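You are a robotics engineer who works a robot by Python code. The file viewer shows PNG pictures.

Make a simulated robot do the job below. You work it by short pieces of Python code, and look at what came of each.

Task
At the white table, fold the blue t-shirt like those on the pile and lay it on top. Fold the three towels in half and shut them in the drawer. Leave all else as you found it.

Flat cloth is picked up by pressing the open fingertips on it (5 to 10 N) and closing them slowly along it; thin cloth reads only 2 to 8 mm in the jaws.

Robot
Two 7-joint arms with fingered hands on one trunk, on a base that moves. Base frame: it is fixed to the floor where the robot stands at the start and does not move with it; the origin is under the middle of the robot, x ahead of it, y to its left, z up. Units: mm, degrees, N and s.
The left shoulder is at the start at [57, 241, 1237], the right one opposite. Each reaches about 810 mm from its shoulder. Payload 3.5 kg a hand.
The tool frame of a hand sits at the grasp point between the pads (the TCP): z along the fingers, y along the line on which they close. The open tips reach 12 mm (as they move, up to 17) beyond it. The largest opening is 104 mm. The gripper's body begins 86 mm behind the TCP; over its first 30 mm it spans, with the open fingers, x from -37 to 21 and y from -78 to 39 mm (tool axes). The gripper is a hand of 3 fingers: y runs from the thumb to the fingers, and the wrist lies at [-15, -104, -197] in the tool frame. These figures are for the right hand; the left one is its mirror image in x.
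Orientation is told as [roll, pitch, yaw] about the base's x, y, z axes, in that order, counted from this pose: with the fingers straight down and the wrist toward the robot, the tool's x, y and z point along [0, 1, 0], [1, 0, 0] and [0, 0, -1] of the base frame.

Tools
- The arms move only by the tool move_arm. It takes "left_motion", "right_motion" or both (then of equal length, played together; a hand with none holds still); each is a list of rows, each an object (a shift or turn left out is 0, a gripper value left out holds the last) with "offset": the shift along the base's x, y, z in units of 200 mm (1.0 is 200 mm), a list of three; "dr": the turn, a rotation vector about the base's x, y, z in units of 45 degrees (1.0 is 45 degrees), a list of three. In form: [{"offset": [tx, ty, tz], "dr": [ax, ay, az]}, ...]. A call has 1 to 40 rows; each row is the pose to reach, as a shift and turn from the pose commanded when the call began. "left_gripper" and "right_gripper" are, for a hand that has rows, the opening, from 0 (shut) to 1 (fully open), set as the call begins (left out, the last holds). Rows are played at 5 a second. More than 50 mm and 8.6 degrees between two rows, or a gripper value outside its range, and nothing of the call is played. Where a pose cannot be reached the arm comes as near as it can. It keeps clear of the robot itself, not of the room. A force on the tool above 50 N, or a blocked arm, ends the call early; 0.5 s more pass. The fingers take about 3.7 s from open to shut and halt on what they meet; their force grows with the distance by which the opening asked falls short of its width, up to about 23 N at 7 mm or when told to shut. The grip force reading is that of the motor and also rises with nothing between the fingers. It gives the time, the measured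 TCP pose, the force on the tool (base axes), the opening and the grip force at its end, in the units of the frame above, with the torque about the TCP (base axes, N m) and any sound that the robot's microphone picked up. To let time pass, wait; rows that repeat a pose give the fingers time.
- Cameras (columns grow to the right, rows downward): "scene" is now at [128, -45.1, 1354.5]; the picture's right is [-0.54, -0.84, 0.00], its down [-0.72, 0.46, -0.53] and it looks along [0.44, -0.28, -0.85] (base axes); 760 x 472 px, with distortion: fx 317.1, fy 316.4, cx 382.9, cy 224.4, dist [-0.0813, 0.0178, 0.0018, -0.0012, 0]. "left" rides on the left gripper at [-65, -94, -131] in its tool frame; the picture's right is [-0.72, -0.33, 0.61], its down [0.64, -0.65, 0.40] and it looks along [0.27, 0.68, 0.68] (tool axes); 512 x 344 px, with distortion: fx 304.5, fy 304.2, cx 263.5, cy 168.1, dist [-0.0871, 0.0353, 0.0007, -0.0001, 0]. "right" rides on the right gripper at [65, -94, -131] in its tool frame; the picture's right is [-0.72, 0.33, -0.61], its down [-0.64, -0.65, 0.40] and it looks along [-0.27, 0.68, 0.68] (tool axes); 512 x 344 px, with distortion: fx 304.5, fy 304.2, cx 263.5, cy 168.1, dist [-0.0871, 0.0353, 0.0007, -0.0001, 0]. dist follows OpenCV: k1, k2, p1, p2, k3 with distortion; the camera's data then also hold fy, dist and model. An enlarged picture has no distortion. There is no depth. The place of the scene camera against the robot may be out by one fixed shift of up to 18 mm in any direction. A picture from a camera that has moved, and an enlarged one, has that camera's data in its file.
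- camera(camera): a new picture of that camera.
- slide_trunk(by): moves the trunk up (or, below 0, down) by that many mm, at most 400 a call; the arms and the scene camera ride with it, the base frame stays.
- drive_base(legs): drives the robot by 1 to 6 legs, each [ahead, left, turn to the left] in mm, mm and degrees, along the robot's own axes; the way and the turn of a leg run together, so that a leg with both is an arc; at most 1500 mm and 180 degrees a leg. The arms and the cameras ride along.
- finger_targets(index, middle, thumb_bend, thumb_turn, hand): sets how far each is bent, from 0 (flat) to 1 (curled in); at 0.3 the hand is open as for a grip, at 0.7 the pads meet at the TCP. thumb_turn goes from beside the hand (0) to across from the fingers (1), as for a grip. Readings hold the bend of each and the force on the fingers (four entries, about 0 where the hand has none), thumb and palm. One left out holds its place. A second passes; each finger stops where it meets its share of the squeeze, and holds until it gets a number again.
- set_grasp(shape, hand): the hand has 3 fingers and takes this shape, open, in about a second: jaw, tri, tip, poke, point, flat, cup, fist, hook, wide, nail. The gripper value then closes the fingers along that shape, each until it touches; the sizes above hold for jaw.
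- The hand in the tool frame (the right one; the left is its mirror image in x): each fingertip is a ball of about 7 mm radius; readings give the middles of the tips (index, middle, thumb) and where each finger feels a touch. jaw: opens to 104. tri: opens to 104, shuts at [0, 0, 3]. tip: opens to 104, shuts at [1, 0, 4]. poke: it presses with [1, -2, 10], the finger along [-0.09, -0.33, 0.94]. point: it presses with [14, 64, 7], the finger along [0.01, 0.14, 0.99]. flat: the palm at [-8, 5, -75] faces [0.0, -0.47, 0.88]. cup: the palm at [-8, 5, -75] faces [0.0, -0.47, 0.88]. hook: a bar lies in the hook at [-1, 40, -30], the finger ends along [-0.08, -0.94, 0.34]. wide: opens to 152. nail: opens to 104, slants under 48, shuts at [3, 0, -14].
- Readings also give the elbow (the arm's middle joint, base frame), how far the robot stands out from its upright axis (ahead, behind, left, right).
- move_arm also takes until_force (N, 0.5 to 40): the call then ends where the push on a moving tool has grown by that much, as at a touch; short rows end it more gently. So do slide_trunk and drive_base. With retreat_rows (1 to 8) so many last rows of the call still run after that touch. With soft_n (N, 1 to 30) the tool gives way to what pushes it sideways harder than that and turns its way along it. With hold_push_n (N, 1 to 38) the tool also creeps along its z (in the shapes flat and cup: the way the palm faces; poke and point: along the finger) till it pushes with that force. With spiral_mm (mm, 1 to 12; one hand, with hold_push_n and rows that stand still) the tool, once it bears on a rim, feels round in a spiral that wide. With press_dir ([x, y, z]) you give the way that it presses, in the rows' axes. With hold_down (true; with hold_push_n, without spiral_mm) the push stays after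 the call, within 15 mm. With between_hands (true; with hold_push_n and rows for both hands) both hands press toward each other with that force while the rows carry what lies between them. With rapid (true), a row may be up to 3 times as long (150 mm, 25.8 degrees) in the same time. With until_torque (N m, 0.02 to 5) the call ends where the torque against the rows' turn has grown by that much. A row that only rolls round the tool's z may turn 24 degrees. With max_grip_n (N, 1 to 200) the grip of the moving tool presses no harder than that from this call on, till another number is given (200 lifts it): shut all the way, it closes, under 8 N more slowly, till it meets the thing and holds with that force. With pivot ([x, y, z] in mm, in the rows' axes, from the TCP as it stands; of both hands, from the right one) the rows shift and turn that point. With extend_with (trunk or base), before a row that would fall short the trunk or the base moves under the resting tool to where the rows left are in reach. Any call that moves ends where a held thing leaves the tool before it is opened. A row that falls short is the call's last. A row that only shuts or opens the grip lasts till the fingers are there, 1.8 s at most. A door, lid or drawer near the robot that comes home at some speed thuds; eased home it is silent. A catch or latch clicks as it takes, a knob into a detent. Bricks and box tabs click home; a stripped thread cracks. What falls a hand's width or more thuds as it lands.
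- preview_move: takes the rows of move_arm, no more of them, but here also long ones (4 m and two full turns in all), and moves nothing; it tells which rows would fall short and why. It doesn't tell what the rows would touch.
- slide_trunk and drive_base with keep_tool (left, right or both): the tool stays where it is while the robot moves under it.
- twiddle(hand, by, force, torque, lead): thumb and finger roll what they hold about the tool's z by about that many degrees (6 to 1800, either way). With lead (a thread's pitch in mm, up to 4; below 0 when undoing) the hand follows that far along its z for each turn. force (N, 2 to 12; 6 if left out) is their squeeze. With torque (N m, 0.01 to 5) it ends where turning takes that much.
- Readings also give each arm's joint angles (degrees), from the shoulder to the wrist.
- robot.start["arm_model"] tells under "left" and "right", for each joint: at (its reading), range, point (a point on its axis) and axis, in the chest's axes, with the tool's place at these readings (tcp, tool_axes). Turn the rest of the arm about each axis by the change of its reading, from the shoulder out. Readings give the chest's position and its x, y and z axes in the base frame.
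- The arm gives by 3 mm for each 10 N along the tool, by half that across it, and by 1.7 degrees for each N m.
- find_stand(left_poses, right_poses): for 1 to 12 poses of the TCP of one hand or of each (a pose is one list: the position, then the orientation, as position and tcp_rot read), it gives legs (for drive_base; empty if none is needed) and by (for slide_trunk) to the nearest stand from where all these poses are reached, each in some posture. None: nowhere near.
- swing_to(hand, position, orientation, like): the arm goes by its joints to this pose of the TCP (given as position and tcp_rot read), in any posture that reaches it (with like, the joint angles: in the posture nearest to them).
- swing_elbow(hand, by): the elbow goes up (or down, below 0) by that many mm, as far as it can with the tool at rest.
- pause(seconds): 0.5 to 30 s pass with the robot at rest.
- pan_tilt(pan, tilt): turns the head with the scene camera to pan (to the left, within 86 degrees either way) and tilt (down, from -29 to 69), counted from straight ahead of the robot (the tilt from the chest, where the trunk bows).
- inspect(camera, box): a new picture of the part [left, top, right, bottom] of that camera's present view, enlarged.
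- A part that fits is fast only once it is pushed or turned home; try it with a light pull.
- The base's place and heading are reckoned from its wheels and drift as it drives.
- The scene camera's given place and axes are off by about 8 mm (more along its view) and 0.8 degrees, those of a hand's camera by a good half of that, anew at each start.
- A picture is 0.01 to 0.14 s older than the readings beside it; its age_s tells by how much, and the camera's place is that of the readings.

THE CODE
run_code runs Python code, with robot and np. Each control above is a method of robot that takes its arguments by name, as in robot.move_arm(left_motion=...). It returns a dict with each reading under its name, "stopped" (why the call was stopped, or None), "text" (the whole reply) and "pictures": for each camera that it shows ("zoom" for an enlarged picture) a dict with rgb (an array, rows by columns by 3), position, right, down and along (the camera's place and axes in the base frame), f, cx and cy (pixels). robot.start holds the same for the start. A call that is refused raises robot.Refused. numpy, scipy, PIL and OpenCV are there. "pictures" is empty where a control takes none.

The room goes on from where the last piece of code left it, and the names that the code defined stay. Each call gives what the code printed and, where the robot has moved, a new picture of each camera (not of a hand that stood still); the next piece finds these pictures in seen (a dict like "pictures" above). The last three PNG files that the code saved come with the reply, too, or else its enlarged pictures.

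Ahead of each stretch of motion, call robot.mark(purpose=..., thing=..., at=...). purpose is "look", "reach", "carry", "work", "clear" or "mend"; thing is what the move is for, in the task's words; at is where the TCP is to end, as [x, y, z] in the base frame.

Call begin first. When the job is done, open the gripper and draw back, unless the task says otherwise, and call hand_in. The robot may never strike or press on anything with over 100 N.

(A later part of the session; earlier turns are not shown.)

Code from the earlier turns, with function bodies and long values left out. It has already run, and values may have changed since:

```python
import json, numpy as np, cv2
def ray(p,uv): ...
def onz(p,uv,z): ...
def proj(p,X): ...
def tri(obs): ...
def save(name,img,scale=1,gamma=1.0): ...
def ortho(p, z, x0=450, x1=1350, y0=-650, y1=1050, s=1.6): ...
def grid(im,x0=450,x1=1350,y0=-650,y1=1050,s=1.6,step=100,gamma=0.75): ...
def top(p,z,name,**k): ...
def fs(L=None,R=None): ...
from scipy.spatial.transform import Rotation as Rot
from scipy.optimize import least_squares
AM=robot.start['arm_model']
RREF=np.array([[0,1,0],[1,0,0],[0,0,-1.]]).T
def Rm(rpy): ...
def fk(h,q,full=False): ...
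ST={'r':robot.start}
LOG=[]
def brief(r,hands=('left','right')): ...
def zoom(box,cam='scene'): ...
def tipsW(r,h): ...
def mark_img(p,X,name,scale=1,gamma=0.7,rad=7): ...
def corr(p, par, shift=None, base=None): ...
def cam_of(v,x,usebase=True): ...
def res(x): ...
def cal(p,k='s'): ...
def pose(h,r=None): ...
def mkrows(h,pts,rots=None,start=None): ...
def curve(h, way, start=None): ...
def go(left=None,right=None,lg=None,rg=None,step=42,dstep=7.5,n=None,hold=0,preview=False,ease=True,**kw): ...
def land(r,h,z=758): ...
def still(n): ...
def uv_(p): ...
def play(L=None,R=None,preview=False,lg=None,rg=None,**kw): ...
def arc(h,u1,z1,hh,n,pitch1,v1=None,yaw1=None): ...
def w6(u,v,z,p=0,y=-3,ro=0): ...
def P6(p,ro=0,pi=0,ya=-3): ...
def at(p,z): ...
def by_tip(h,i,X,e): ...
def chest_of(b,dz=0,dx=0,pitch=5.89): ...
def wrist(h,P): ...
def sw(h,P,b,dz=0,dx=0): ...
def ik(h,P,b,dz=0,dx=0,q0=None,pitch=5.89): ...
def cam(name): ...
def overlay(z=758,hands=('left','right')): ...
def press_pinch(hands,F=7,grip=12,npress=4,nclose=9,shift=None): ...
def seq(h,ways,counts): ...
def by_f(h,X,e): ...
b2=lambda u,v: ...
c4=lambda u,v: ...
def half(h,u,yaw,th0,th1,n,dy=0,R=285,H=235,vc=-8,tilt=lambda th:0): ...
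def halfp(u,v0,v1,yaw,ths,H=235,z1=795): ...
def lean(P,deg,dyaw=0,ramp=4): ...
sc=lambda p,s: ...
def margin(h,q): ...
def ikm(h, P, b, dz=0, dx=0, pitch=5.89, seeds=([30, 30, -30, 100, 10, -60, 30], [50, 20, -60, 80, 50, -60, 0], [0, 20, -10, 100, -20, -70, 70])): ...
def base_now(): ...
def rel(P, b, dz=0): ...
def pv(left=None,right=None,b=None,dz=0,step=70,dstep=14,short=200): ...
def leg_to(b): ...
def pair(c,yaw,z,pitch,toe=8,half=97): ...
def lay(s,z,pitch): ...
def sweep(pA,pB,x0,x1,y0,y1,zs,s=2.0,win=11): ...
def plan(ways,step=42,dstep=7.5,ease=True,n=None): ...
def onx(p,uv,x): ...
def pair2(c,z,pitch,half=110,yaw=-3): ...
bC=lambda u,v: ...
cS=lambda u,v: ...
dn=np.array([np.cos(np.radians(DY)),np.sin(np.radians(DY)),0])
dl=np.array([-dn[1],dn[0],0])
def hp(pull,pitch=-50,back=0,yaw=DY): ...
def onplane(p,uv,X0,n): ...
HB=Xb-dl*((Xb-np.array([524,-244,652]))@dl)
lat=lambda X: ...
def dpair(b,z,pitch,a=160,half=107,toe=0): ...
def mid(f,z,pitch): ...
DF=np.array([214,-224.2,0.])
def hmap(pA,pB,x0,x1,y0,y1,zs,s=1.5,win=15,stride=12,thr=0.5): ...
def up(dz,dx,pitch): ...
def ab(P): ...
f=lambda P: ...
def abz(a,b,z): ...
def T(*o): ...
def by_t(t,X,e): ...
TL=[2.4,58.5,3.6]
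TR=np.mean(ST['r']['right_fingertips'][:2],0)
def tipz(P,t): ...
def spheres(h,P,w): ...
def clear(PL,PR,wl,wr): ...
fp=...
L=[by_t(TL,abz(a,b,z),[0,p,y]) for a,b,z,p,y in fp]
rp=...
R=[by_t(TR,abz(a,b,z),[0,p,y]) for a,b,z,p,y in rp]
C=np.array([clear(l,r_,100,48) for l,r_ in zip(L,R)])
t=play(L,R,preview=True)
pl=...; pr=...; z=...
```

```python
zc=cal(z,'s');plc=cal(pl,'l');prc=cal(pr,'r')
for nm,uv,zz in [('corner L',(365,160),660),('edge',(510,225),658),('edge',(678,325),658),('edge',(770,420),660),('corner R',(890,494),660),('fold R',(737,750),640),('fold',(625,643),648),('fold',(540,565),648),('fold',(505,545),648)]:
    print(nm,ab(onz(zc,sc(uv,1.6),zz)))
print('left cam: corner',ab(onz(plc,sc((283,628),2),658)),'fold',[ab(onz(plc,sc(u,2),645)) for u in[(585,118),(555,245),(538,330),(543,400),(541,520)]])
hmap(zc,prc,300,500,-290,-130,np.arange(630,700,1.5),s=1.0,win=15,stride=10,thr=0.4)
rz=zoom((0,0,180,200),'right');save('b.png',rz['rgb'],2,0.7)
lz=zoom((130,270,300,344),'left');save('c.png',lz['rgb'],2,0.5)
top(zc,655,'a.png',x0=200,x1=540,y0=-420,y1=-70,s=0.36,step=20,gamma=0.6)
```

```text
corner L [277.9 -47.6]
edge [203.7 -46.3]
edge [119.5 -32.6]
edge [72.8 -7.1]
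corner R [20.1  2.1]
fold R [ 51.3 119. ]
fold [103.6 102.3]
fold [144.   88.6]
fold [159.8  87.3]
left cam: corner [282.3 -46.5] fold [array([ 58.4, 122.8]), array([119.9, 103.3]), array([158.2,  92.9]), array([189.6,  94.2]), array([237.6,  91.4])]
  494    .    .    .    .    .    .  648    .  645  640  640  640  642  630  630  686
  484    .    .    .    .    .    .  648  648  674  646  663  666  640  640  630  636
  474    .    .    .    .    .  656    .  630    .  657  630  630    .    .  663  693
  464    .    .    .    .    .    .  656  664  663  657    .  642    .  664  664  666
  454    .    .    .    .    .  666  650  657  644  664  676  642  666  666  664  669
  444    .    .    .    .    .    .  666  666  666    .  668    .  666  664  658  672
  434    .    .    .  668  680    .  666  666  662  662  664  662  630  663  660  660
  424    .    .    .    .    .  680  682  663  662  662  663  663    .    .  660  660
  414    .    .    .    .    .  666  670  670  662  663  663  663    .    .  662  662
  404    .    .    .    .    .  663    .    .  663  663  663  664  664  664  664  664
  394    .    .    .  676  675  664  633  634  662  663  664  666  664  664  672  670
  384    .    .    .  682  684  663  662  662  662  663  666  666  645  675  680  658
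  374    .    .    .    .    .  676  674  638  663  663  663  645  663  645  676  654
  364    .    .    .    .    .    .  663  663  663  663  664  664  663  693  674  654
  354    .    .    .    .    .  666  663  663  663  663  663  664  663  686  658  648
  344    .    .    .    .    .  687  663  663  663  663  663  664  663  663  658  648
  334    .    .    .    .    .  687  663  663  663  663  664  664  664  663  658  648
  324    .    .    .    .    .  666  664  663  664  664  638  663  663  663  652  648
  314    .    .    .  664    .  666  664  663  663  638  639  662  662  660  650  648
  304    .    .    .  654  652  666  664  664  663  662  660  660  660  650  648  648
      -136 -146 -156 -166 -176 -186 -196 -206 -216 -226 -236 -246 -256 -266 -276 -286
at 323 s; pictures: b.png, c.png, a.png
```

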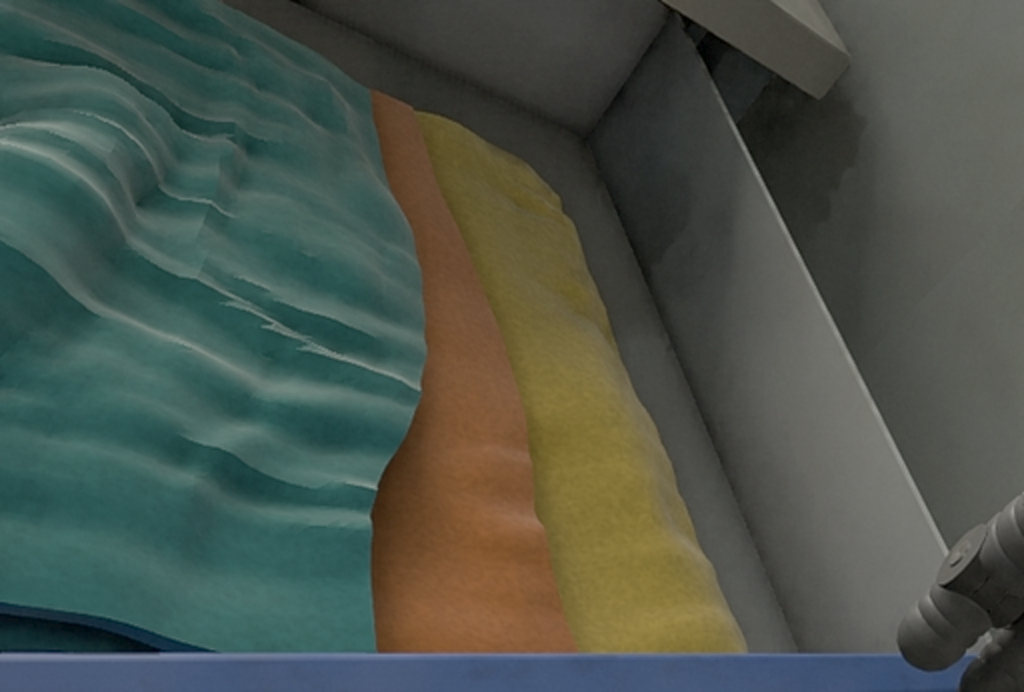

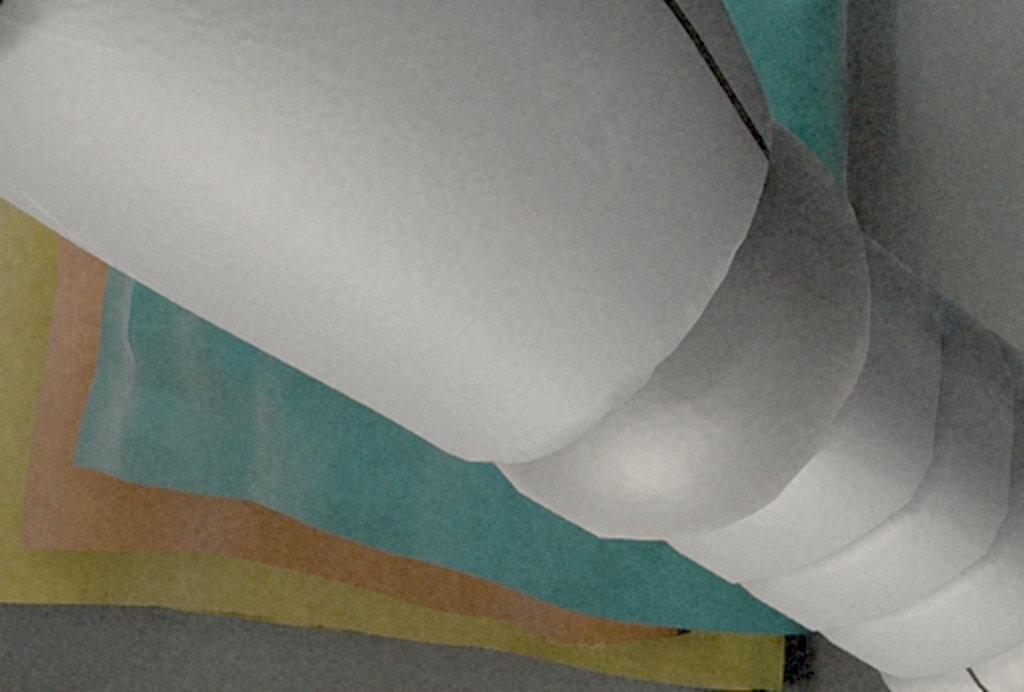

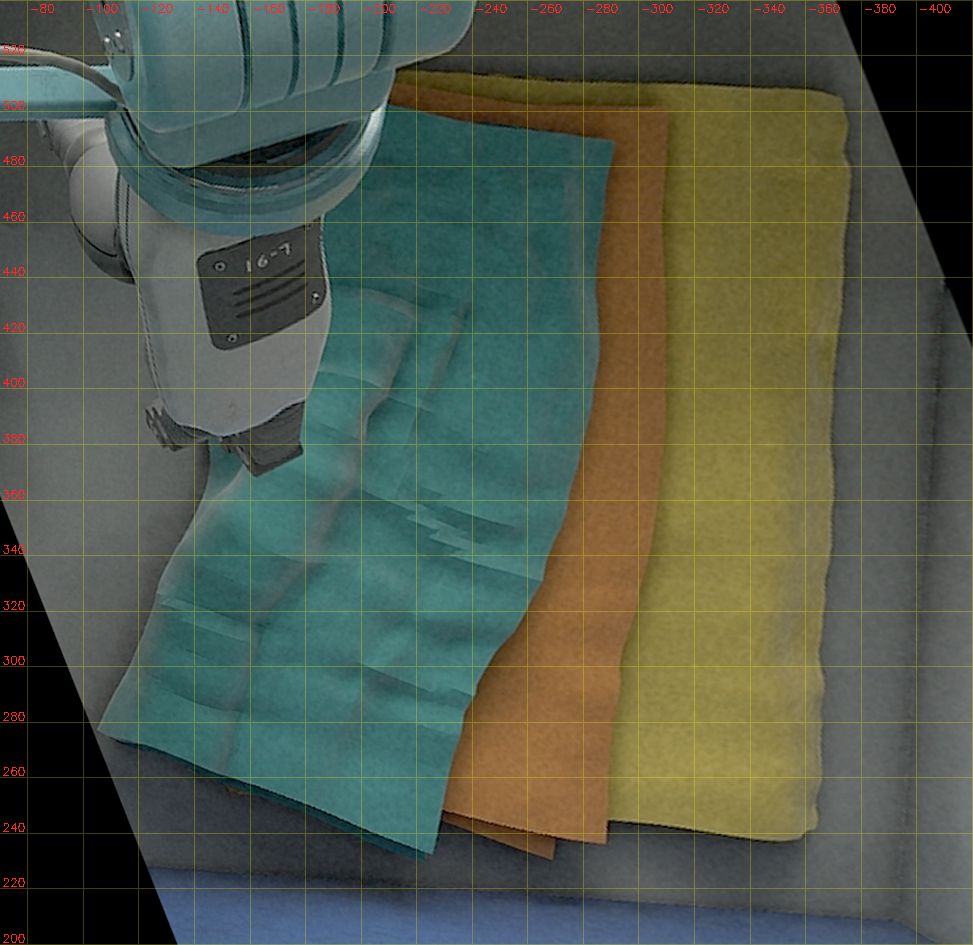

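```python
r=ST['r'];print(r['right_elbow'],r['left_elbow'],r['right_joint angles'])
hz=zoom((535,310,595,415));hzc=cal(hz,'s');save('a.png',hz['rgb'],1.6,0.6)
hr=zoom((0,210,240,344),'right');hrc=cal(hr,'r');save('b.png',hr['rgb'],2,0.7)
Hn=HB-dn*370
for nm,pc,s_ in(('scene',hzc,1.6),('right',hrc,2)):
    print(nm,[np.round(proj(pc,np.array([Hn+dl*k]))[0]*s_) for k in(-60,0,60)])
for pit in(-34,-40,-46):
    way=[np.r_[Hn+[-52,-8,85],0,-26,-28],hp(370,pit,55),hp(370,pit),hp(180,pit),hp(0,pit),hp(0,pit,70)]
    print(pit,pv(right=way,step=40,dstep=8))
```

```text
[-99.0, -57.0, 1168.0] [774.0, 10.0, 952.0] [63.4, 101.4, -117.7, 127.2, -67.3, -23.0, 132.0]
scene [array([640., 177.]), array([617., 374.]), array([592., 592.])]
right [array([811., 392.]), array([537., 477.]), array([111., 609.])]
-34 [4, 8, 10, 15, 20, 22] right hand would fall short: row 4, 5, 6, 7, 8, 9, 10, 11, 12, 13, 14, 15, 16, 17, 18, 19, 20, 21, 22 (row 4: joint 1, 7 at its end (1 is at the shoulder); short by 6.0 mm and 2.0 degrees; another pos
-40 [4, 8, 10, 15, 20, 22] right hand would fall short: row 4, 5, 6, 7, 8, 9, 10, 11, 12, 13, 14, 15, 16, 17, 18, 19, 20, 21, 22 (row 4: joint 1, 7 at its end (1 is at the shoulder); short by 6.0 mm and 2.0 degrees; another pos
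-46 [4, 8, 10, 15, 20, 22] right hand would fall short: row 4, 5, 6, 7, 8, 9, 10, 11, 12, 13, 14, 15, 16, 17, 18, 19, 20, 21, 22 (row 4: joint 1, 7 at its end (1 is at the shoulder); short by 6.0 mm and 2.0 degrees; another pos
at 326 s; pictures: scene, a.png, b.png
```

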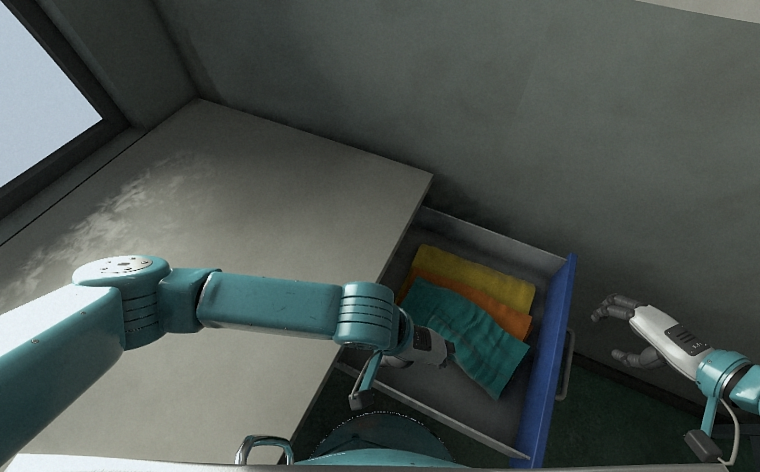

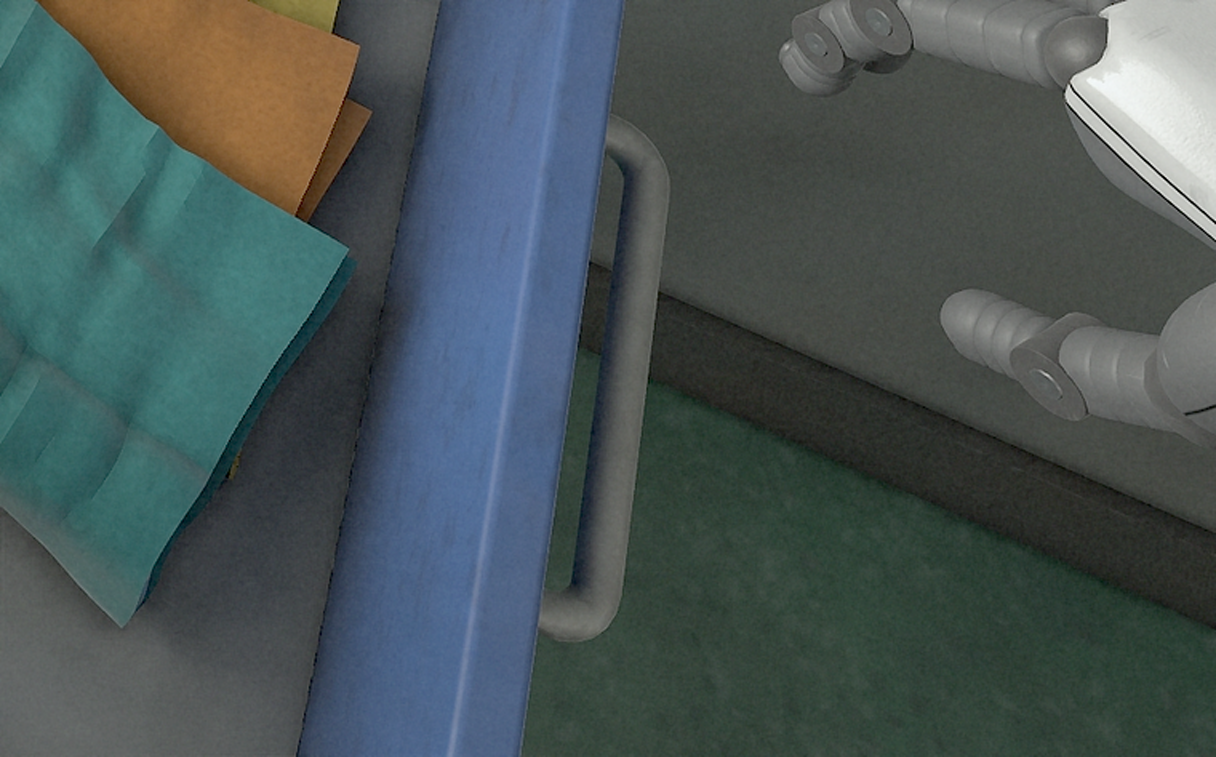

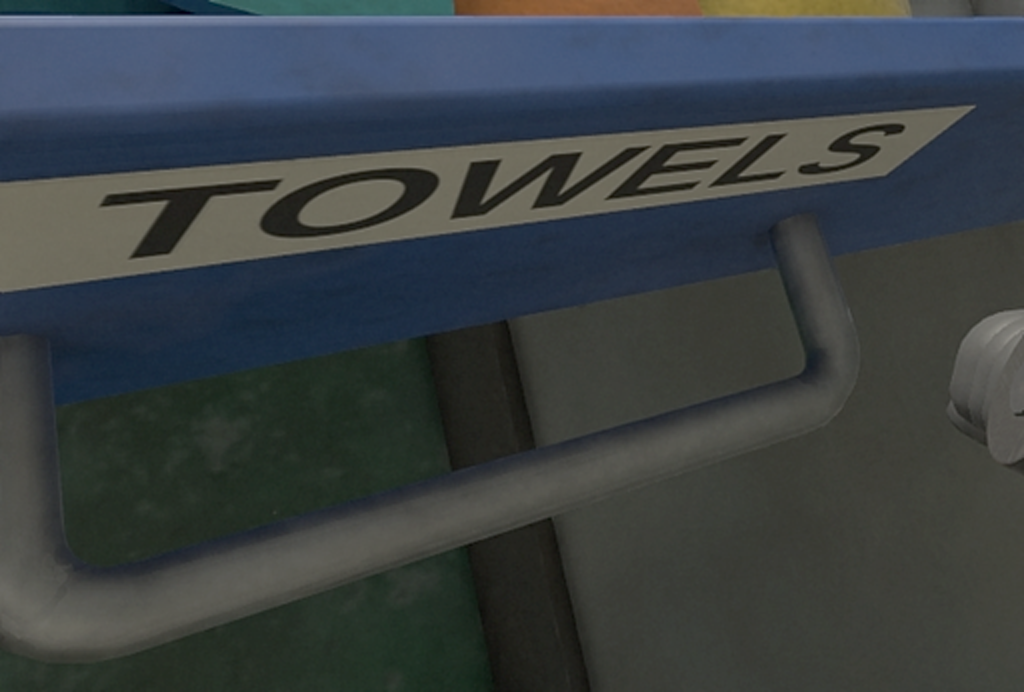

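```python
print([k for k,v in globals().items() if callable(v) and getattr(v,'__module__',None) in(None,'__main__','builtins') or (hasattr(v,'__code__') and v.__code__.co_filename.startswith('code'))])
am=robot.start['arm_model']['right'];print(am)
way=[np.r_[Hn+[-52,-8,85],0,-26,-28],hp(370,-40,55),hp(370,-40)]
print(pv(right=way,step=40,dstep=8,short=600))
for r_ in LOG:
    if abs(r_['right_tcp_rot'][1]+46)<3: print(r_['clock'],r_['robot x, y, heading'],r_['right_position'],r_['right_joint angles'],r_['right_gripper_width'],r_['right_grasp_force'],r_['right_contact_force'])
print({k:ST['r'][k] for k in ST['r'] if k.startswith('chest')})
```

```text
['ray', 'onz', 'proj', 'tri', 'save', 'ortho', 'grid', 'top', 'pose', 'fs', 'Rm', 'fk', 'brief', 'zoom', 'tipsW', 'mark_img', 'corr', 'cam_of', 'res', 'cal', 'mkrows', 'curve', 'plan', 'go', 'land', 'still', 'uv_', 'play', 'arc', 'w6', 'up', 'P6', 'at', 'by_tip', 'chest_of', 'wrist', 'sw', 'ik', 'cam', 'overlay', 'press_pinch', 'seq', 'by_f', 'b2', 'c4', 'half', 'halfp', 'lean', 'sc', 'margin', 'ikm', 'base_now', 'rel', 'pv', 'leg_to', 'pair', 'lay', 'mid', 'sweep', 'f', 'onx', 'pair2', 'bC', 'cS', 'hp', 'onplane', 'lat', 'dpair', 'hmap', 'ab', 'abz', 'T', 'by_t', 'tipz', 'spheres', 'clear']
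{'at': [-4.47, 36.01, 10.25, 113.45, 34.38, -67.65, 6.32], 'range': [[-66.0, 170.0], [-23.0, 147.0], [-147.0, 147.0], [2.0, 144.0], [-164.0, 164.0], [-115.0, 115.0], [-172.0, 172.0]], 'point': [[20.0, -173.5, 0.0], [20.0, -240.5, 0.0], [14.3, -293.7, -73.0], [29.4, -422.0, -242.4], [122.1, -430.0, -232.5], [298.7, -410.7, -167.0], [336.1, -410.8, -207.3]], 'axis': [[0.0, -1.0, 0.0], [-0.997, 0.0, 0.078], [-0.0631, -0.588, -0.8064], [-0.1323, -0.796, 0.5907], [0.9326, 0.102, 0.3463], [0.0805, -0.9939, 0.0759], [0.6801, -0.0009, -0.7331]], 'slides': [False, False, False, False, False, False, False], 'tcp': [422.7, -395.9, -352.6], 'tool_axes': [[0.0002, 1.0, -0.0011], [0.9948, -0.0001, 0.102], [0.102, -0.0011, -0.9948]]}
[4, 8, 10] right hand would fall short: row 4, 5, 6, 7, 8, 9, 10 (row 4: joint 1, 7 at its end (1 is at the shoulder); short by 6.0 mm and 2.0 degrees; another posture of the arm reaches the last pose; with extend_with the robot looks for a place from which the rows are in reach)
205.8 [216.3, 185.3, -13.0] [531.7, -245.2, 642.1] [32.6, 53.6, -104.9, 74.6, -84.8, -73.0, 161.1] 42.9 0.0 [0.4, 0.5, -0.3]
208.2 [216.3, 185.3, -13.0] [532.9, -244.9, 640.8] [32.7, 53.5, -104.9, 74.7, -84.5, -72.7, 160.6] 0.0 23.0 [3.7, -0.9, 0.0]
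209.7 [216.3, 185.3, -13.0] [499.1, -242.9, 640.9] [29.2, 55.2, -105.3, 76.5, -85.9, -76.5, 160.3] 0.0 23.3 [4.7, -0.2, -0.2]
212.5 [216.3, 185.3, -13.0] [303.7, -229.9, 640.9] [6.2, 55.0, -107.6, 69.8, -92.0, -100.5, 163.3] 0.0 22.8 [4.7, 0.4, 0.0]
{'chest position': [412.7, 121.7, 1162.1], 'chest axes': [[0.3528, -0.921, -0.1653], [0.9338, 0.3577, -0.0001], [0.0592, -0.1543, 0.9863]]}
at 328 s; pictures: scene
```

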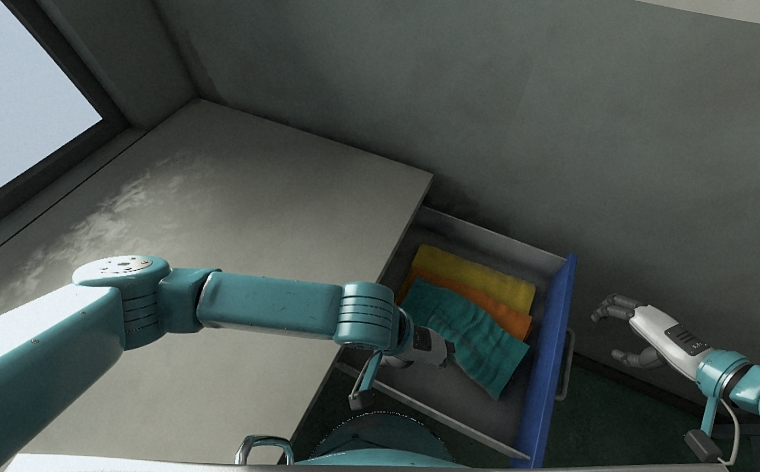

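```python
def sols(h,P,n=40,seed=0):
    c=np.array(ST['r']['chest position']);Rc=np.array(ST['r']['chest axes']).T
    Pt=Rc.T@(np.array(P[:3])-c);At=Rc.T@Rm(P[3:])@RREF
    lim=np.array(AM[h]['range']);mid=lim.mean(1);hw=(lim[:,1]-lim[:,0])/2;rng=np.random.default_rng(seed);out=[]
    for i in range(n):
        q0=mid+hw*rng.uniform(-.85,.85,7)
        def f(q):
            p,A=fk(h,q);return np.r_[p-Pt,Rot.from_matrix(A@At.T).as_rotvec()*200,((q-mid)/hw)**5*1.0]
        s=least_squares(f,q0,bounds=(lim[:,0],lim[:,1]),max_nfev=50)
        if np.linalg.norm(s.fun[:6])<1.5 and not any(np.abs(s.x-o[1]).max()<15 for o in out):
            out.append((round(margin(h,s.x)),np.round(s.x),np.round(c+Rc@fk(h,s.x,True)[2][3])))
    return sorted(out,key=lambda o:-o[0])
for pull,pit in((370,-30),(370,-42),(185,-42),(0,-42)):
    print(pull,pit)
    for o in sols('right',hp(pull,pit),n=14): print('   ',o)
```

```text
370 -30
    (54, array([ 31.,  67., -92.,  66.,  16.,  61.,  20.]), array([ -34., -127., 1023.]))
    (47, array([ -9.,  49., -11.,  66., -43.,  68.,  52.]), array([-27., -26., 957.]))
    (36, array([  43.,   66., -111.,   66.,   26.,   63.,   15.]), array([ -25., -145., 1029.]))
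    (30, array([  -8.,   31.,   18.,   66.,  105.,  -85., -117.]), array([ 27.,   7., 907.]))
    (23, array([ -5.,  24.,  29.,  66., -86.,  92.,  64.]), array([ 55.,   9., 891.]))
    (7, array([  44.,   66., -112.,   66., -153.,  -63., -165.]), array([ -24., -147., 1029.]))
    (2, array([ 60.,  19., 143.,  66., 118., 113.,  -0.]), array([ 161., -212.,  964.]))
370 -42
    (34, array([ 17.,  55., -68.,  45.,   5.,  81.,  26.]), array([  -8., -100.,  967.]))
    (33, array([ 26.,  56., -88.,  45.,  18.,  82.,  21.]), array([  -4., -118.,  975.]))
    (31, array([  2.,  45., -22.,  45., -31.,  84.,  40.]), array([  1., -56., 938.]))
    (22, array([   0.,   34.,    9.,   45.,  120.,  -93., -131.]), array([ 31., -34., 910.]))
    (7, array([  36.,   55., -110.,   45., -147.,  -85., -165.]), array([   6., -138.,  980.]))
185 -42
    (66, array([ 26.,  49., -73.,  69.,   6.,  49.,  26.]), array([  25., -123.,  951.]))
    (64, array([ 12.,  43., -46.,  69., -20.,  51.,  42.]), array([ 27., -80., 926.]))
    (58, array([  5.,  35., -26.,  69., -41.,  56.,  53.]), array([ 44., -46., 904.]))
    (49, array([ 40.,  50., -98.,  69.,  28.,  52.,  14.]), array([  37., -159.,  970.]))
    (39, array([   1.,   16.,    5.,   69.,  105.,  -74., -115.]), array([108.,   0., 869.]))
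    (5, array([  42.,   49., -101.,   69., -150.,  -53., -167.]), array([  38., -162.,  971.]))
    (2, array([ 63.,  -3., 143.,  69., 136., 113.,   6.]), array([ 275., -196.,  959.]))
    (0, array([  61.,   -5.,  138.,   69.,  -38., -115., -171.]), array([ 283., -186.,  952.]))
0 -42
    (50, array([ 46.,  27., -96.,  62.,  33.,  36.,  14.]), array([ 150., -177.,  931.]))
    (47, array([ 29.,  24., -61.,  62., -19.,  34.,  43.]), array([ 142., -120.,  894.]))
    (43, array([ 24.,  20., -48.,  62., -38.,  37.,  53.]), array([148., -97., 882.]))
    (37, array([ 19.,  14., -33.,  62., -57.,  43.,  62.]), array([164., -70., 870.]))
    (30, array([  15.,    7.,  -17.,   62.,  104.,  -52., -113.]), array([190., -44., 862.]))
    (6, array([  46.,   27.,  -96.,   62., -147.,  -36., -166.]), array([ 150., -177.,  931.]))
    (1, array([ 67., -20., 146.,  62., 148.,  92.,  14.]), array([ 362., -166.,  984.]))
    (0, array([  65.,  -23.,  139.,   62.,  -26.,  -94., -163.]), array([ 369., -154.,  979.]))
at 328 s; pictures: none, as the robot has not moved
```

```python
def ikn(h,P,q0):
    c=np.array(ST['r']['chest position']);Rc=np.array(ST['r']['chest axes']).T
    Pt=Rc.T@(np.array(P[:3])-c);At=Rc.T@Rm(P[3:])@RREF;lim=np.array(AM[h]['range']);q0=np.array(q0,float)
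    def f(q):
        p,A=fk(h,q);return np.r_[p-Pt,Rot.from_matrix(A@At.T).as_rotvec()*200,(q-q0)*0.01]
    return least_squares(f,q0,bounds=(lim[:,0],lim[:,1])).x
def fkW(h,q):
    c=np.array(ST['r']['chest position']);Rc=np.array(ST['r']['chest axes']).T
    p,A,pts=fk(h,q,True);return np.r_[c+Rc@p,Rot.from_matrix(Rc@A@RREF.T).as_euler('xyz',degrees=True)],c+Rc@pts[3]
PG=hp(370,-34,55);print(np.round(PG))
qa=np.array(ST['r']['right_joint angles'])
for seed in ([30,70,-80,80,0,55,35],[15,65,-50,80,-25,55,50]):
    qb=ikn('right',PG,seed);print(np.round(qb))
    for s in np.linspace(0,1,11):
        P,el=fkW('right',qa+(qb-qa)*s);S=spheres('right',P,48)
        a=(S[:,:2]-DF[:2])@dn[:2]
        dfront=(np.hypot(np.maximum(-19-a,0),np.maximum(S[:,2]-722,0))-S[:,3]).min()
        dbar=(np.hypot(a+58,S[:,2]-648.6)-S[:,3]-6).min()
        print(np.round(P),np.round(el),round(dfront),round(dbar),round((S[:,1]-S[:,3]+500).min()))
```

```text
[ 129. -219.  688.    0.  -34.   -4.]
[ 21.  73. -78.  69.  12.  68.  24.]
[ 148. -245.  775.   -0.  -15.  -50.] [ -98.  -57. 1169.] 52 102 212
[ 121. -231.  737.   -2.   -5.  -44.] [ -95.  -70. 1162.] 39 73 223
[  99. -216.  708.   -1.    3.  -37.] [ -91.  -82. 1154.] 47 47 235
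[  85. -201.  688.    3.    7.  -30.] [ -87.  -93. 1145.] 53 38 242
[  79. -188.  675.    7.    9.  -23.] [ -82. -101. 1134.] 59 36 246
[  80. -179.  666.   12.    6.  -17.] [ -78. -108. 1121.] 59 33 235
[  88. -175.  663.   14.    1.  -12.] [ -74. -113. 1108.] 54 26 226
[  99. -177.  663.   15.   -6.   -9.] [ -69. -115. 1093.] 48 16 220
[ 112. -185.  668.   13.  -15.   -7.] [ -65. -115. 1079.] 41 12 216
[ 124. -199.  676.    8.  -25.   -6.] [ -61. -113. 1064.] 34 21 216
[ 129. -219.  688.    0.  -34.   -4.] [ -57. -109. 1049.] 29 38 220
[ -3.  69. -42.  69.  -5.  67.  34.]
[ 148. -245.  775.   -0.  -15.  -50.] [ -98.  -57. 1169.] 52 102 212
[ 127. -241.  742.   -3.   -6.  -42.] [ -94.  -74. 1163.] 34 79 214
[ 112. -236.  716.   -3.    0.  -35.] [ -89.  -88. 1153.] 38 51 220
[ 104. -230.  697.   -0.    4.  -27.] [ -84.  -99. 1141.] 34 32 221
[ 103. -223.  682.    3.    6.  -20.] [ -79. -107. 1126.] 33 20 222
[ 107. -217.  671.    7.    4.  -14.] [ -75. -111. 1110.] 30 10 210
[ 115. -212.  666.   10.   -1.  -10.] [ -71. -112. 1093.] 26 2 201
[ 125. -208.  665.   11.   -8.   -6.] [ -68. -108. 1076.] 21 0 197
[ 133. -209.  668.   10.  -16.   -5.] [ -66. -101. 1060.] 20 10 198
[ 135. -212.  676.    6.  -25.   -4.] [ -64.  -89. 1044.] 21 23 206
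[ 129. -219.  688.    0.  -34.   -4.] [ -64.  -74. 1031.] 29 38 220
at 328 s; pictures: none, as the robot has not moved
```

```python
PG=hp(370,-32,90);print(np.round(PG))
qb=ikn('right',PG,[32,74,-84,82,8,58,28]);print(np.round(qb))
for s in np.linspace(0,1,11):
    P,el=fkW('right',qa+(qb-qa)*s);S=spheres('right',P,48)
    a=(S[:,:2]-DF[:2])@dn[:2]
    dfront=(np.hypot(np.maximum(-19-a,0),np.maximum(S[:,2]-722,0))-S[:,3]).min()
    dbar=(np.hypot(a+58,S[:,2]-648.6)-S[:,3]-6).min()
    print(np.round(P),round(dfront),round(dbar),end=' | ')
LW=[[452,-122,750,0,8,-149],[490,-150,800,0,4,-138],[580,-150,835,0,0,-122],[680,-120,850,0,0,-108]]
out=plan({'left':LW});print(np.array([clear(l,np.r_[pose('right')],100,48) for l in out['left']]).min(0))
t=go(LW,preview=True)
if 'every row' in t:
    robot.mark(purpose='clear',thing='teal towel',at=[680.,-120.,850.])
    r=go(LW)
    z=zoom((380,240,555,400));save('a.png',z['rgb'],1.6,0.6)
```

```text
[ 112. -218.  718.    0.  -32.   -4.]
[ 27.  81. -86.  77.  14.  66.  23.]
[ 148. -245.  775.   -0.  -15.  -50.] 52 102 | [ 120. -228.  739.   -2.   -5.  -44.] 40 76 | [  98. -210.  714.   -0.    3.  -38.] 52 52 | [  82. -193.  696.    3.    7.  -31.] 58 46 | [  74. -178.  686.    8.    9.  -24.] 65 47 | [  73. -168.  681.   12.    7.  -18.] 67 46 | [  78. -164.  681.   15.    2.  -14.] 65 43 | [  86. -167.  685.   15.   -5.  -10.] 61 39 | [  97. -178.  692.   13.  -14.   -8.] 59 40 | [ 107. -195.  703.    8.  -23.   -6.] 51 51 | [ 112. -218.  718.    0.  -32.   -4.] 47 69 | [228  45  31 159 709 369 143  19 754]
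9 rows: every row is in reach
left fingertips at the last pose, as now bent (base frame): [[655.0, -173.0, 847.0], [671.0, -179.0, 846.0], [698.0, -63.0, 848.0]]
t=332.1 stopped=None base=[390.5, 174.2, -69.2] chest=[412.6, 121.8, 1162.3] trunk=[-257.0, 497.0]
  left: p=[679.7, -119.7, 850.1] rot=[-0.1, 0.0, -107.9] F=[0.2, 0.2, 0.8] w=97.0 g=0.1 tips=[[-6.0, 58.0, 3.1], [11.1, 59.0, 4.0], [-0.6, -60.6, 2.2]] ff=[0.0, 0.0, 0.0, 0.0, 0.1, 0.0] q=[54.0, 63.2, -68.2, 139.5, 40.7, -61.2, 38.5]
  left joints allow a turn about the tool's z of: [230.0, -60.0]
at 332 s; pictures: scene, left, a.png
```

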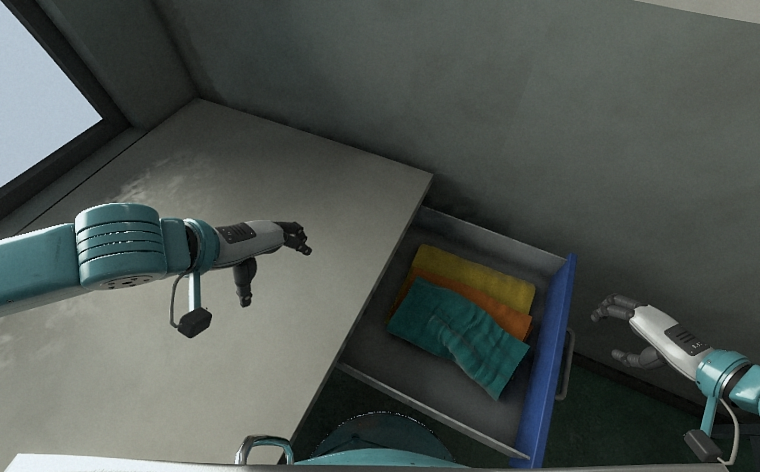

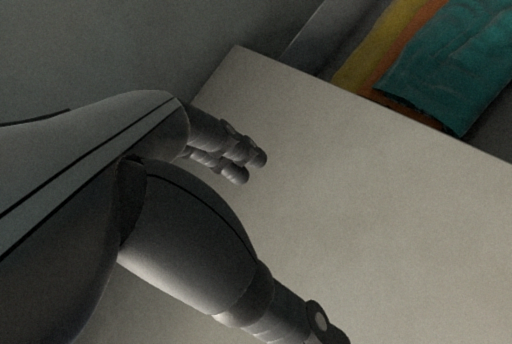

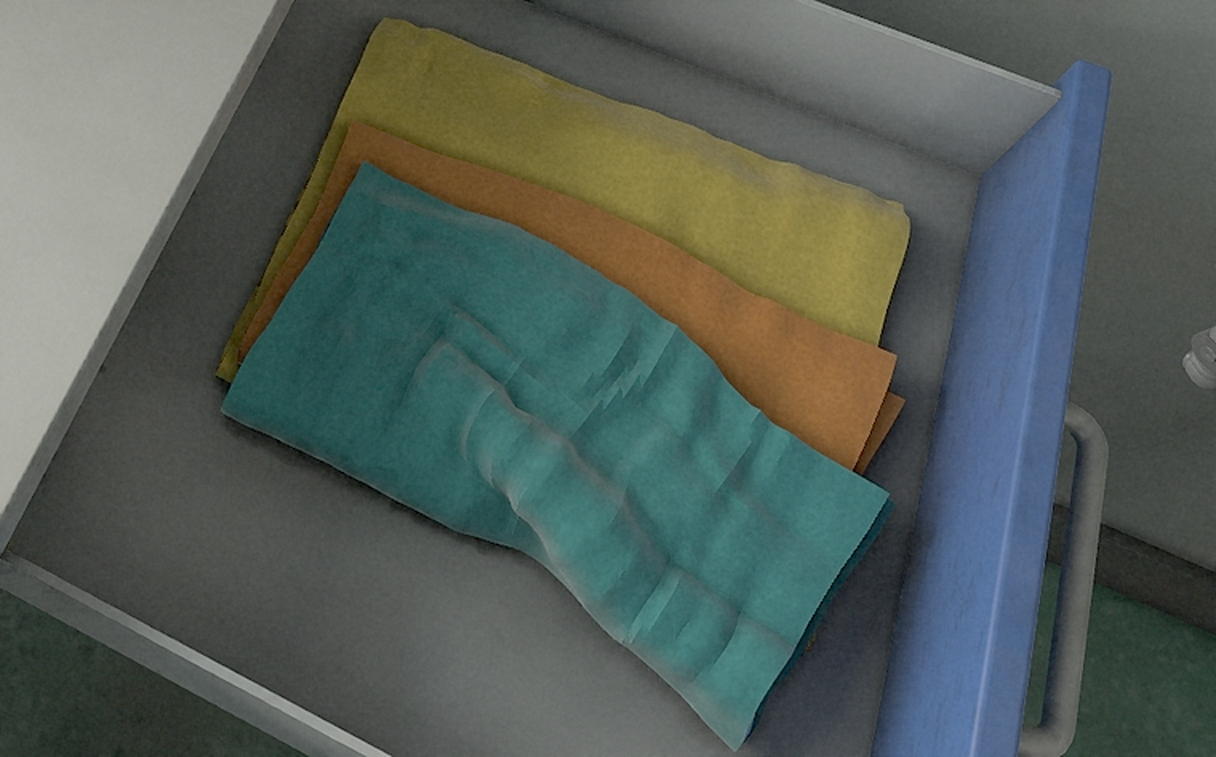

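```python
lz=zoom((320,0,512,150),'left');save('b.png',lz['rgb'],2,0.4)
zc=cal(z,'s')
poly=np.array([ab(onz(zc,sc(u,1.6),zz)) for u,zz in [((365,160),660),((510,225),658),((600,275),658),((678,325),658),((770,420),660),((890,494),660),((800,645),658),((737,750),642),((625,643),648),((535,560),648),((450,525),648),((222,412),650),((290,290),658)]])
x,y=poly.T;A=0.5*abs(np.dot(x,np.roll(y,1))-np.dot(y,np.roll(x,1)));rect=cv2.minAreaRect(poly.astype(np.float32));print(A,A/(270*270),rect)
```

```text
32195.320000000003 0.44163676268861457 ((156.18035888671875, 32.78040313720703), (144.89190673828125, 262.2394714355469), 82.64533996582031)
at 334 s; pictures: b.png
```

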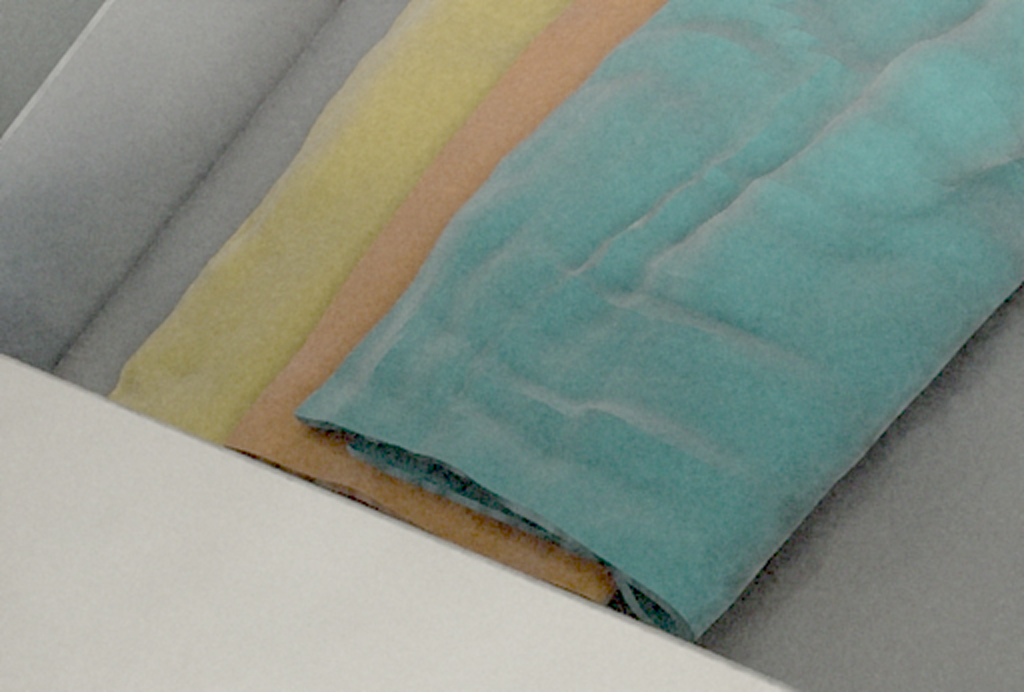

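```python
robot.mark(purpose='reach',thing='drawer',at=[float(v) for v in hp(370,-38)[:3]])
r=brief(robot.swing_to(hand='right',position=[float(v) for v in PG[:3]],orientation=[float(v) for v in PG[3:]],like=[float(v) for v in qb]),['right'])
print(pv(right=[hp(370,-36,40),hp(370,-38),hp(180,-41),hp(0,-44),hp(0,-44,70)],step=40,dstep=8))
pr=cam('right');prc=cal(pr,'r');im=np.array(pr['rgb']).copy()
for k in(-60,0,60):
    u=proj(prc,np.array([Hn+dl*k]))[0];cv2.circle(im,(int(u[0]),int(u[1])),2,(255,0,0),-1)
save('a.png',im,2,0.7)
```

```text
t=337.0 stopped=None base=[390.5, 174.2, -69.2] chest=[412.3, 122.5, 1164.5] trunk=[-257.0, 497.0]
  right: p=[112.9, -218.3, 718.1] rot=[0.0, -32.2, -3.4] F=[0.9, 0.3, 0.6] w=48.3 g=0.0 tips=[[6.4, 30.3, 4.3], [-11.5, 31.0, 4.0], [0.4, -32.2, 3.6]] ff=[0.0, 0.0, 0.0, 0.0, 0.1, 0.0] q=[27.1, 80.2, -86.4, 75.6, 14.0, 66.3, 23.2]
[2, 3, 8, 13, 15] every row is in reach
at 337 s; pictures: scene, right, a.png
```

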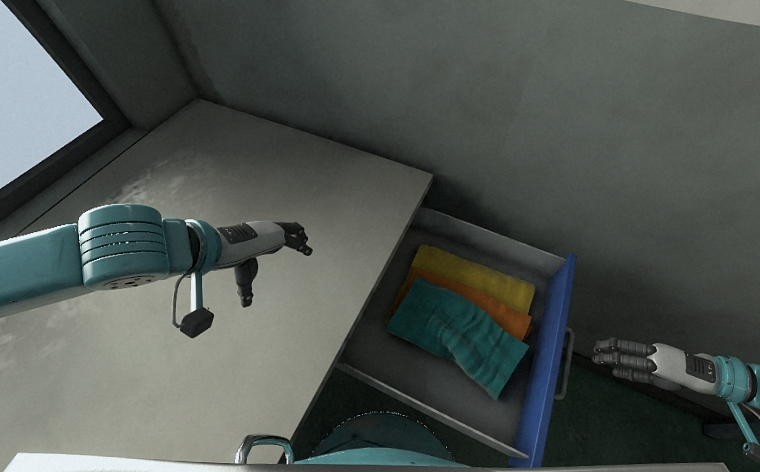

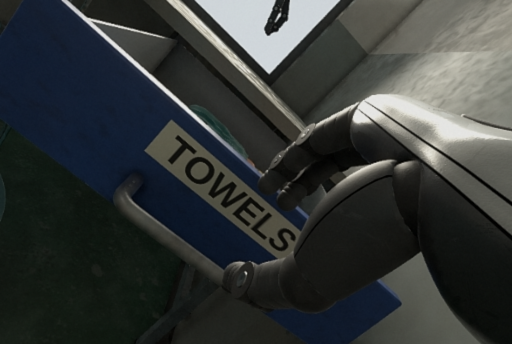

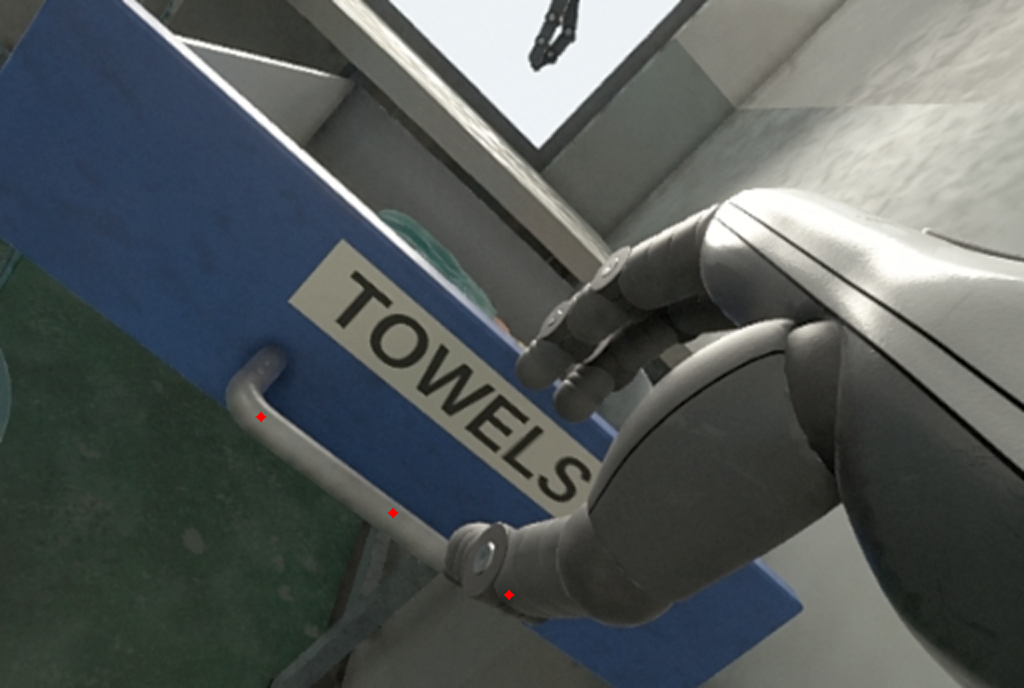

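```python
way=[hp(370,-38,45),hp(370,-42,7)]
t=go(right=way,preview=True,step=22);t2=pv(right=way+[hp(0,-42,7),hp(0,-42,80)],step=40);print(t2)
if 'every row' in t and 'every row' in t2:
    r=go(right=way,rg=0.28,step=22)
    print(r['right_contact_force'])
    if r['stopped'] is None and np.linalg.norm(r['right_contact_force'])<4:
        r=brief(robot.move_arm(right_motion=still(1),right_gripper=0,max_grip_n=15),['right'])
```

```text
5 rows: every row is in reach
right fingertips at the last pose, as now bent (base frame): [[182.0, -216.0, 666.0], [181.0, -233.0, 666.0], [134.0, -219.0, 624.0]]
[2, 3, 13, 15] every row is in reach
t=340.8 stopped=None base=[390.5, 174.2, -69.2] chest=[412.3, 122.5, 1164.5] trunk=[-257.0, 497.0]
  right: p=[156.7, -220.4, 648.2] rot=[-0.1, -41.7, -3.6] F=[1.7, 0.3, 0.8] w=30.4 g=0.1 tips=[[5.9, 20.1, 4.5], [-11.1, 21.4, 3.8], [-0.1, -21.7, 2.8]] ff=[0.0, 0.1, 0.0, 0.0, 0.1, 0.1] q=[24.4, 57.2, -85.0, 46.7, 16.3, 81.5, 21.5]
  right joints allow a turn about the tool's z of: [130.0, -200.0]
[1.7, 0.3, 0.8]
t=342.6 stopped=None base=[390.6, 174.2, -69.2] chest=[412.4, 122.1, 1164.4] trunk=[-257.0, 497.0]
  right: p=[157.8, -220.7, 646.9] rot=[0.0, -41.6, -3.7] F=[4.0, -0.3, 1.1] w=4.2 g=15.2 tips=[[7.2, 7.1, 3.9], [-11.2, 8.1, 3.5], [-0.6, -11.8, 2.5]] ff=[9.5, 4.3, 0.1, 0.0, 13.5, 0.1] q=[24.4, 57.0, -85.0, 46.5, 16.3, 81.4, 21.5]
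  right joints allow a turn about the tool's z of: [130.0, -200.0]
at 343 s; pictures: scene, right
```

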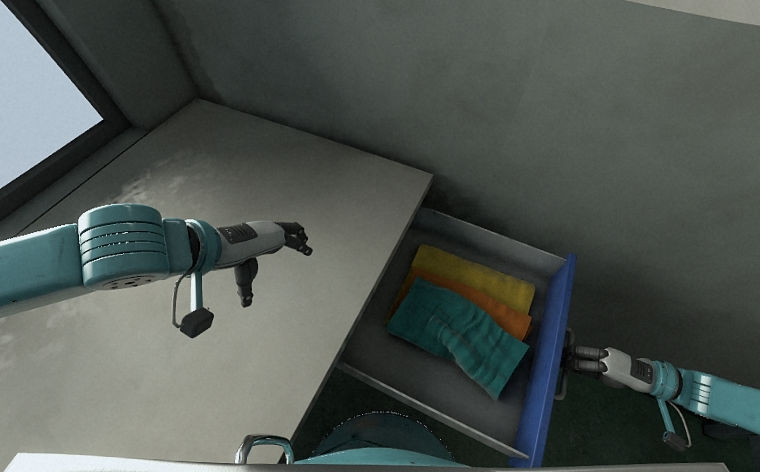

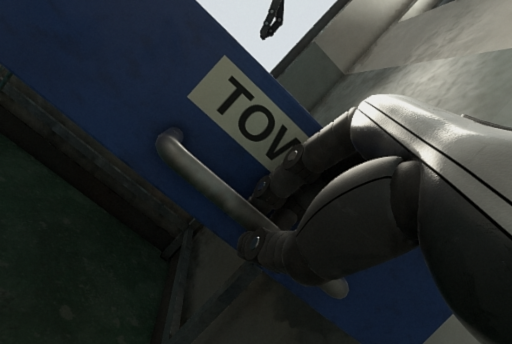

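```python
robot.mark(purpose='work',thing='drawer',at=[float(v) for v in hp(0,-42,7)[:3]])
p,e=pose('right')
s=np.linspace(0,1,19)[1:];s=0.35*s+0.65*(3*s**2-2*s**3)
R=[np.r_[p+dn*345*k,e] for k in s]
r=play(None,R,soft_n=10)
if r['stopped'] is None and np.linalg.norm(r['right_contact_force'])<12:
    p,e=pose('right');print('left to go',(HB-p)@dn)
    rows=[{'offset':[float(v) for v in dn*k/200]} for k in np.arange(4,41,4)]
    r=brief(robot.move_arm(right_motion=rows,until_force=7),['right'])
    print('left to go',(HB-pose('right')[0])@dn)
```

```text
t=346.8 stopped=None base=[390.5, 174.2, -69.2] chest=[412.2, 121.8, 1164.5] trunk=[-257.0, 497.0]
  right: p=[496.6, -243.7, 644.2] rot=[-0.1, -41.2, -3.7] F=[-2.7, -2.8, -0.4] w=3.2 g=15.3 tips=[[6.0, 1.4, 2.7], [-11.1, 4.4, 1.7], [-0.8, -11.8, 3.8]] ff=[6.7, 1.4, 0.0, 0.0, 14.6, 0.0] q=[37.4, 32.1, -81.4, 65.9, 12.6, 33.7, 24.4]
  right joints allow a turn about the tool's z of: [70.0, -230.0]
left to go 28.225273447118177
t=349.6 stopped=stopped in row 10 (right hand): the force on the tool changed by as much as was asked; the commanded pose now lies on the row's line, as far along as the tool got base=[390.6, 174.2, -69.2] chest=[412.2, 122.1, 1164.5] trunk=[-258.0, 496.0]
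  right: p=[531.2, -245.9, 640.0] rot=[0.0, -40.8, -4.0] F=[-1.2, -0.6, 0.5] w=2.4 g=15.1 tips=[[5.7, 1.9, 2.3], [-11.1, 1.3, 1.0], [0.3, -9.8, 2.1]] ff=[6.2, 0.1, 0.0, 0.0, 12.7, 0.0] q=[39.0, 26.3, -81.7, 61.0, 12.2, 32.2, 25.4]
  right joints allow a turn about the tool's z of: [60.0, -240.0] | heard: click | stopped in row 10 (right hand): the force on the tool changed by as much as was asked; the commanded pose now lies on the row's line, as far along as the tool got
left to go -6.444590499464531
at 350 s; pictures: scene, right
```

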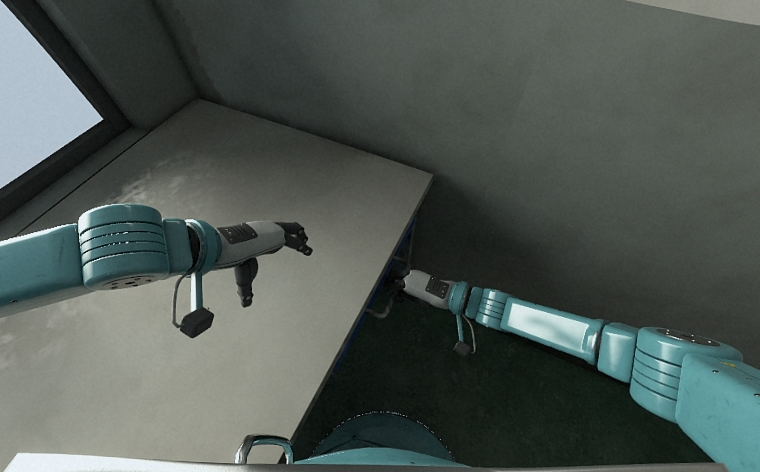

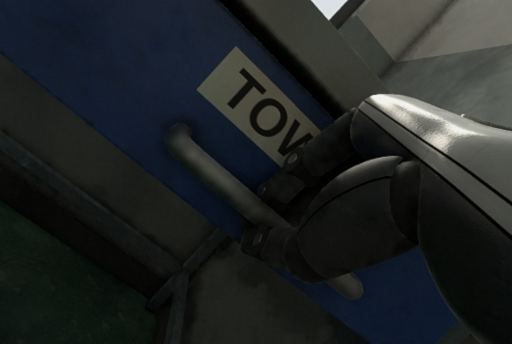

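```python
p,e=pose('right');zt=Rm(e)@RREF@np.array([0,0,1.])
ks=[0,0,0,1,5,14,30,55,85,110,125]
R=[np.r_[p-zt*k-dn*max(0,k-30)*0.55,e] for k in ks]
t=play(None,R,preview=True)
if 'every row' in t:
    robot.mark(purpose='clear',thing='drawer',at=[float(v) for v in R[-1][:3]])
    r=play(None,R,rg=0.5)
    pr=cam('right');prc=cal(pr,'r');im=np.array(pr['rgb']).copy()
    hz=zoom((345,215,445,345));hzc=cal(hz,'s');im2=np.array(hz['rgb']).copy()
    for k in(-60,0,60):
        u=proj(prc,np.array([HB+dl*k]))[0];cv2.circle(im,(int(round(u[0])),int(round(u[1]))),1,(255,0,0),-1)
        u=proj(hzc,np.array([HB+dl*k]))[0];cv2.circle(im2,(int(round(u[0])),int(round(u[1]))),2,(255,0,0),-1)
    save('a.png',im,2,0.55);save('b.png',im2,1.6,0.55)
```

```text
every row is in reach
right fingertips at the last pose, as now bent (base frame): [[401.0, -233.0, 736.0], [400.0, -248.0, 738.0], [393.0, -237.0, 730.0]]
t=355.8 stopped=None base=[390.5, 174.2, -69.2] chest=[412.3, 122.5, 1164.5] trunk=[-258.0, 496.0]
  right: p=[399.1, -236.0, 737.9] rot=[-0.1, -40.9, -3.9] F=[1.5, 0.5, 0.7] w=52.5 g=0.0 tips=[[5.0, 33.2, 3.5], [-10.5, 32.4, 4.5], [0.4, -33.9, 2.9]] ff=[0.0, 0.0, 0.0, 0.0, 0.1, 0.0] q=[35.1, 58.6, -78.0, 97.2, 13.8, 28.3, 26.5]
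  right joints allow a turn about the tool's z of: [80.0, -220.0]
at 356 s; pictures: scene, right, a.png, b.png
```

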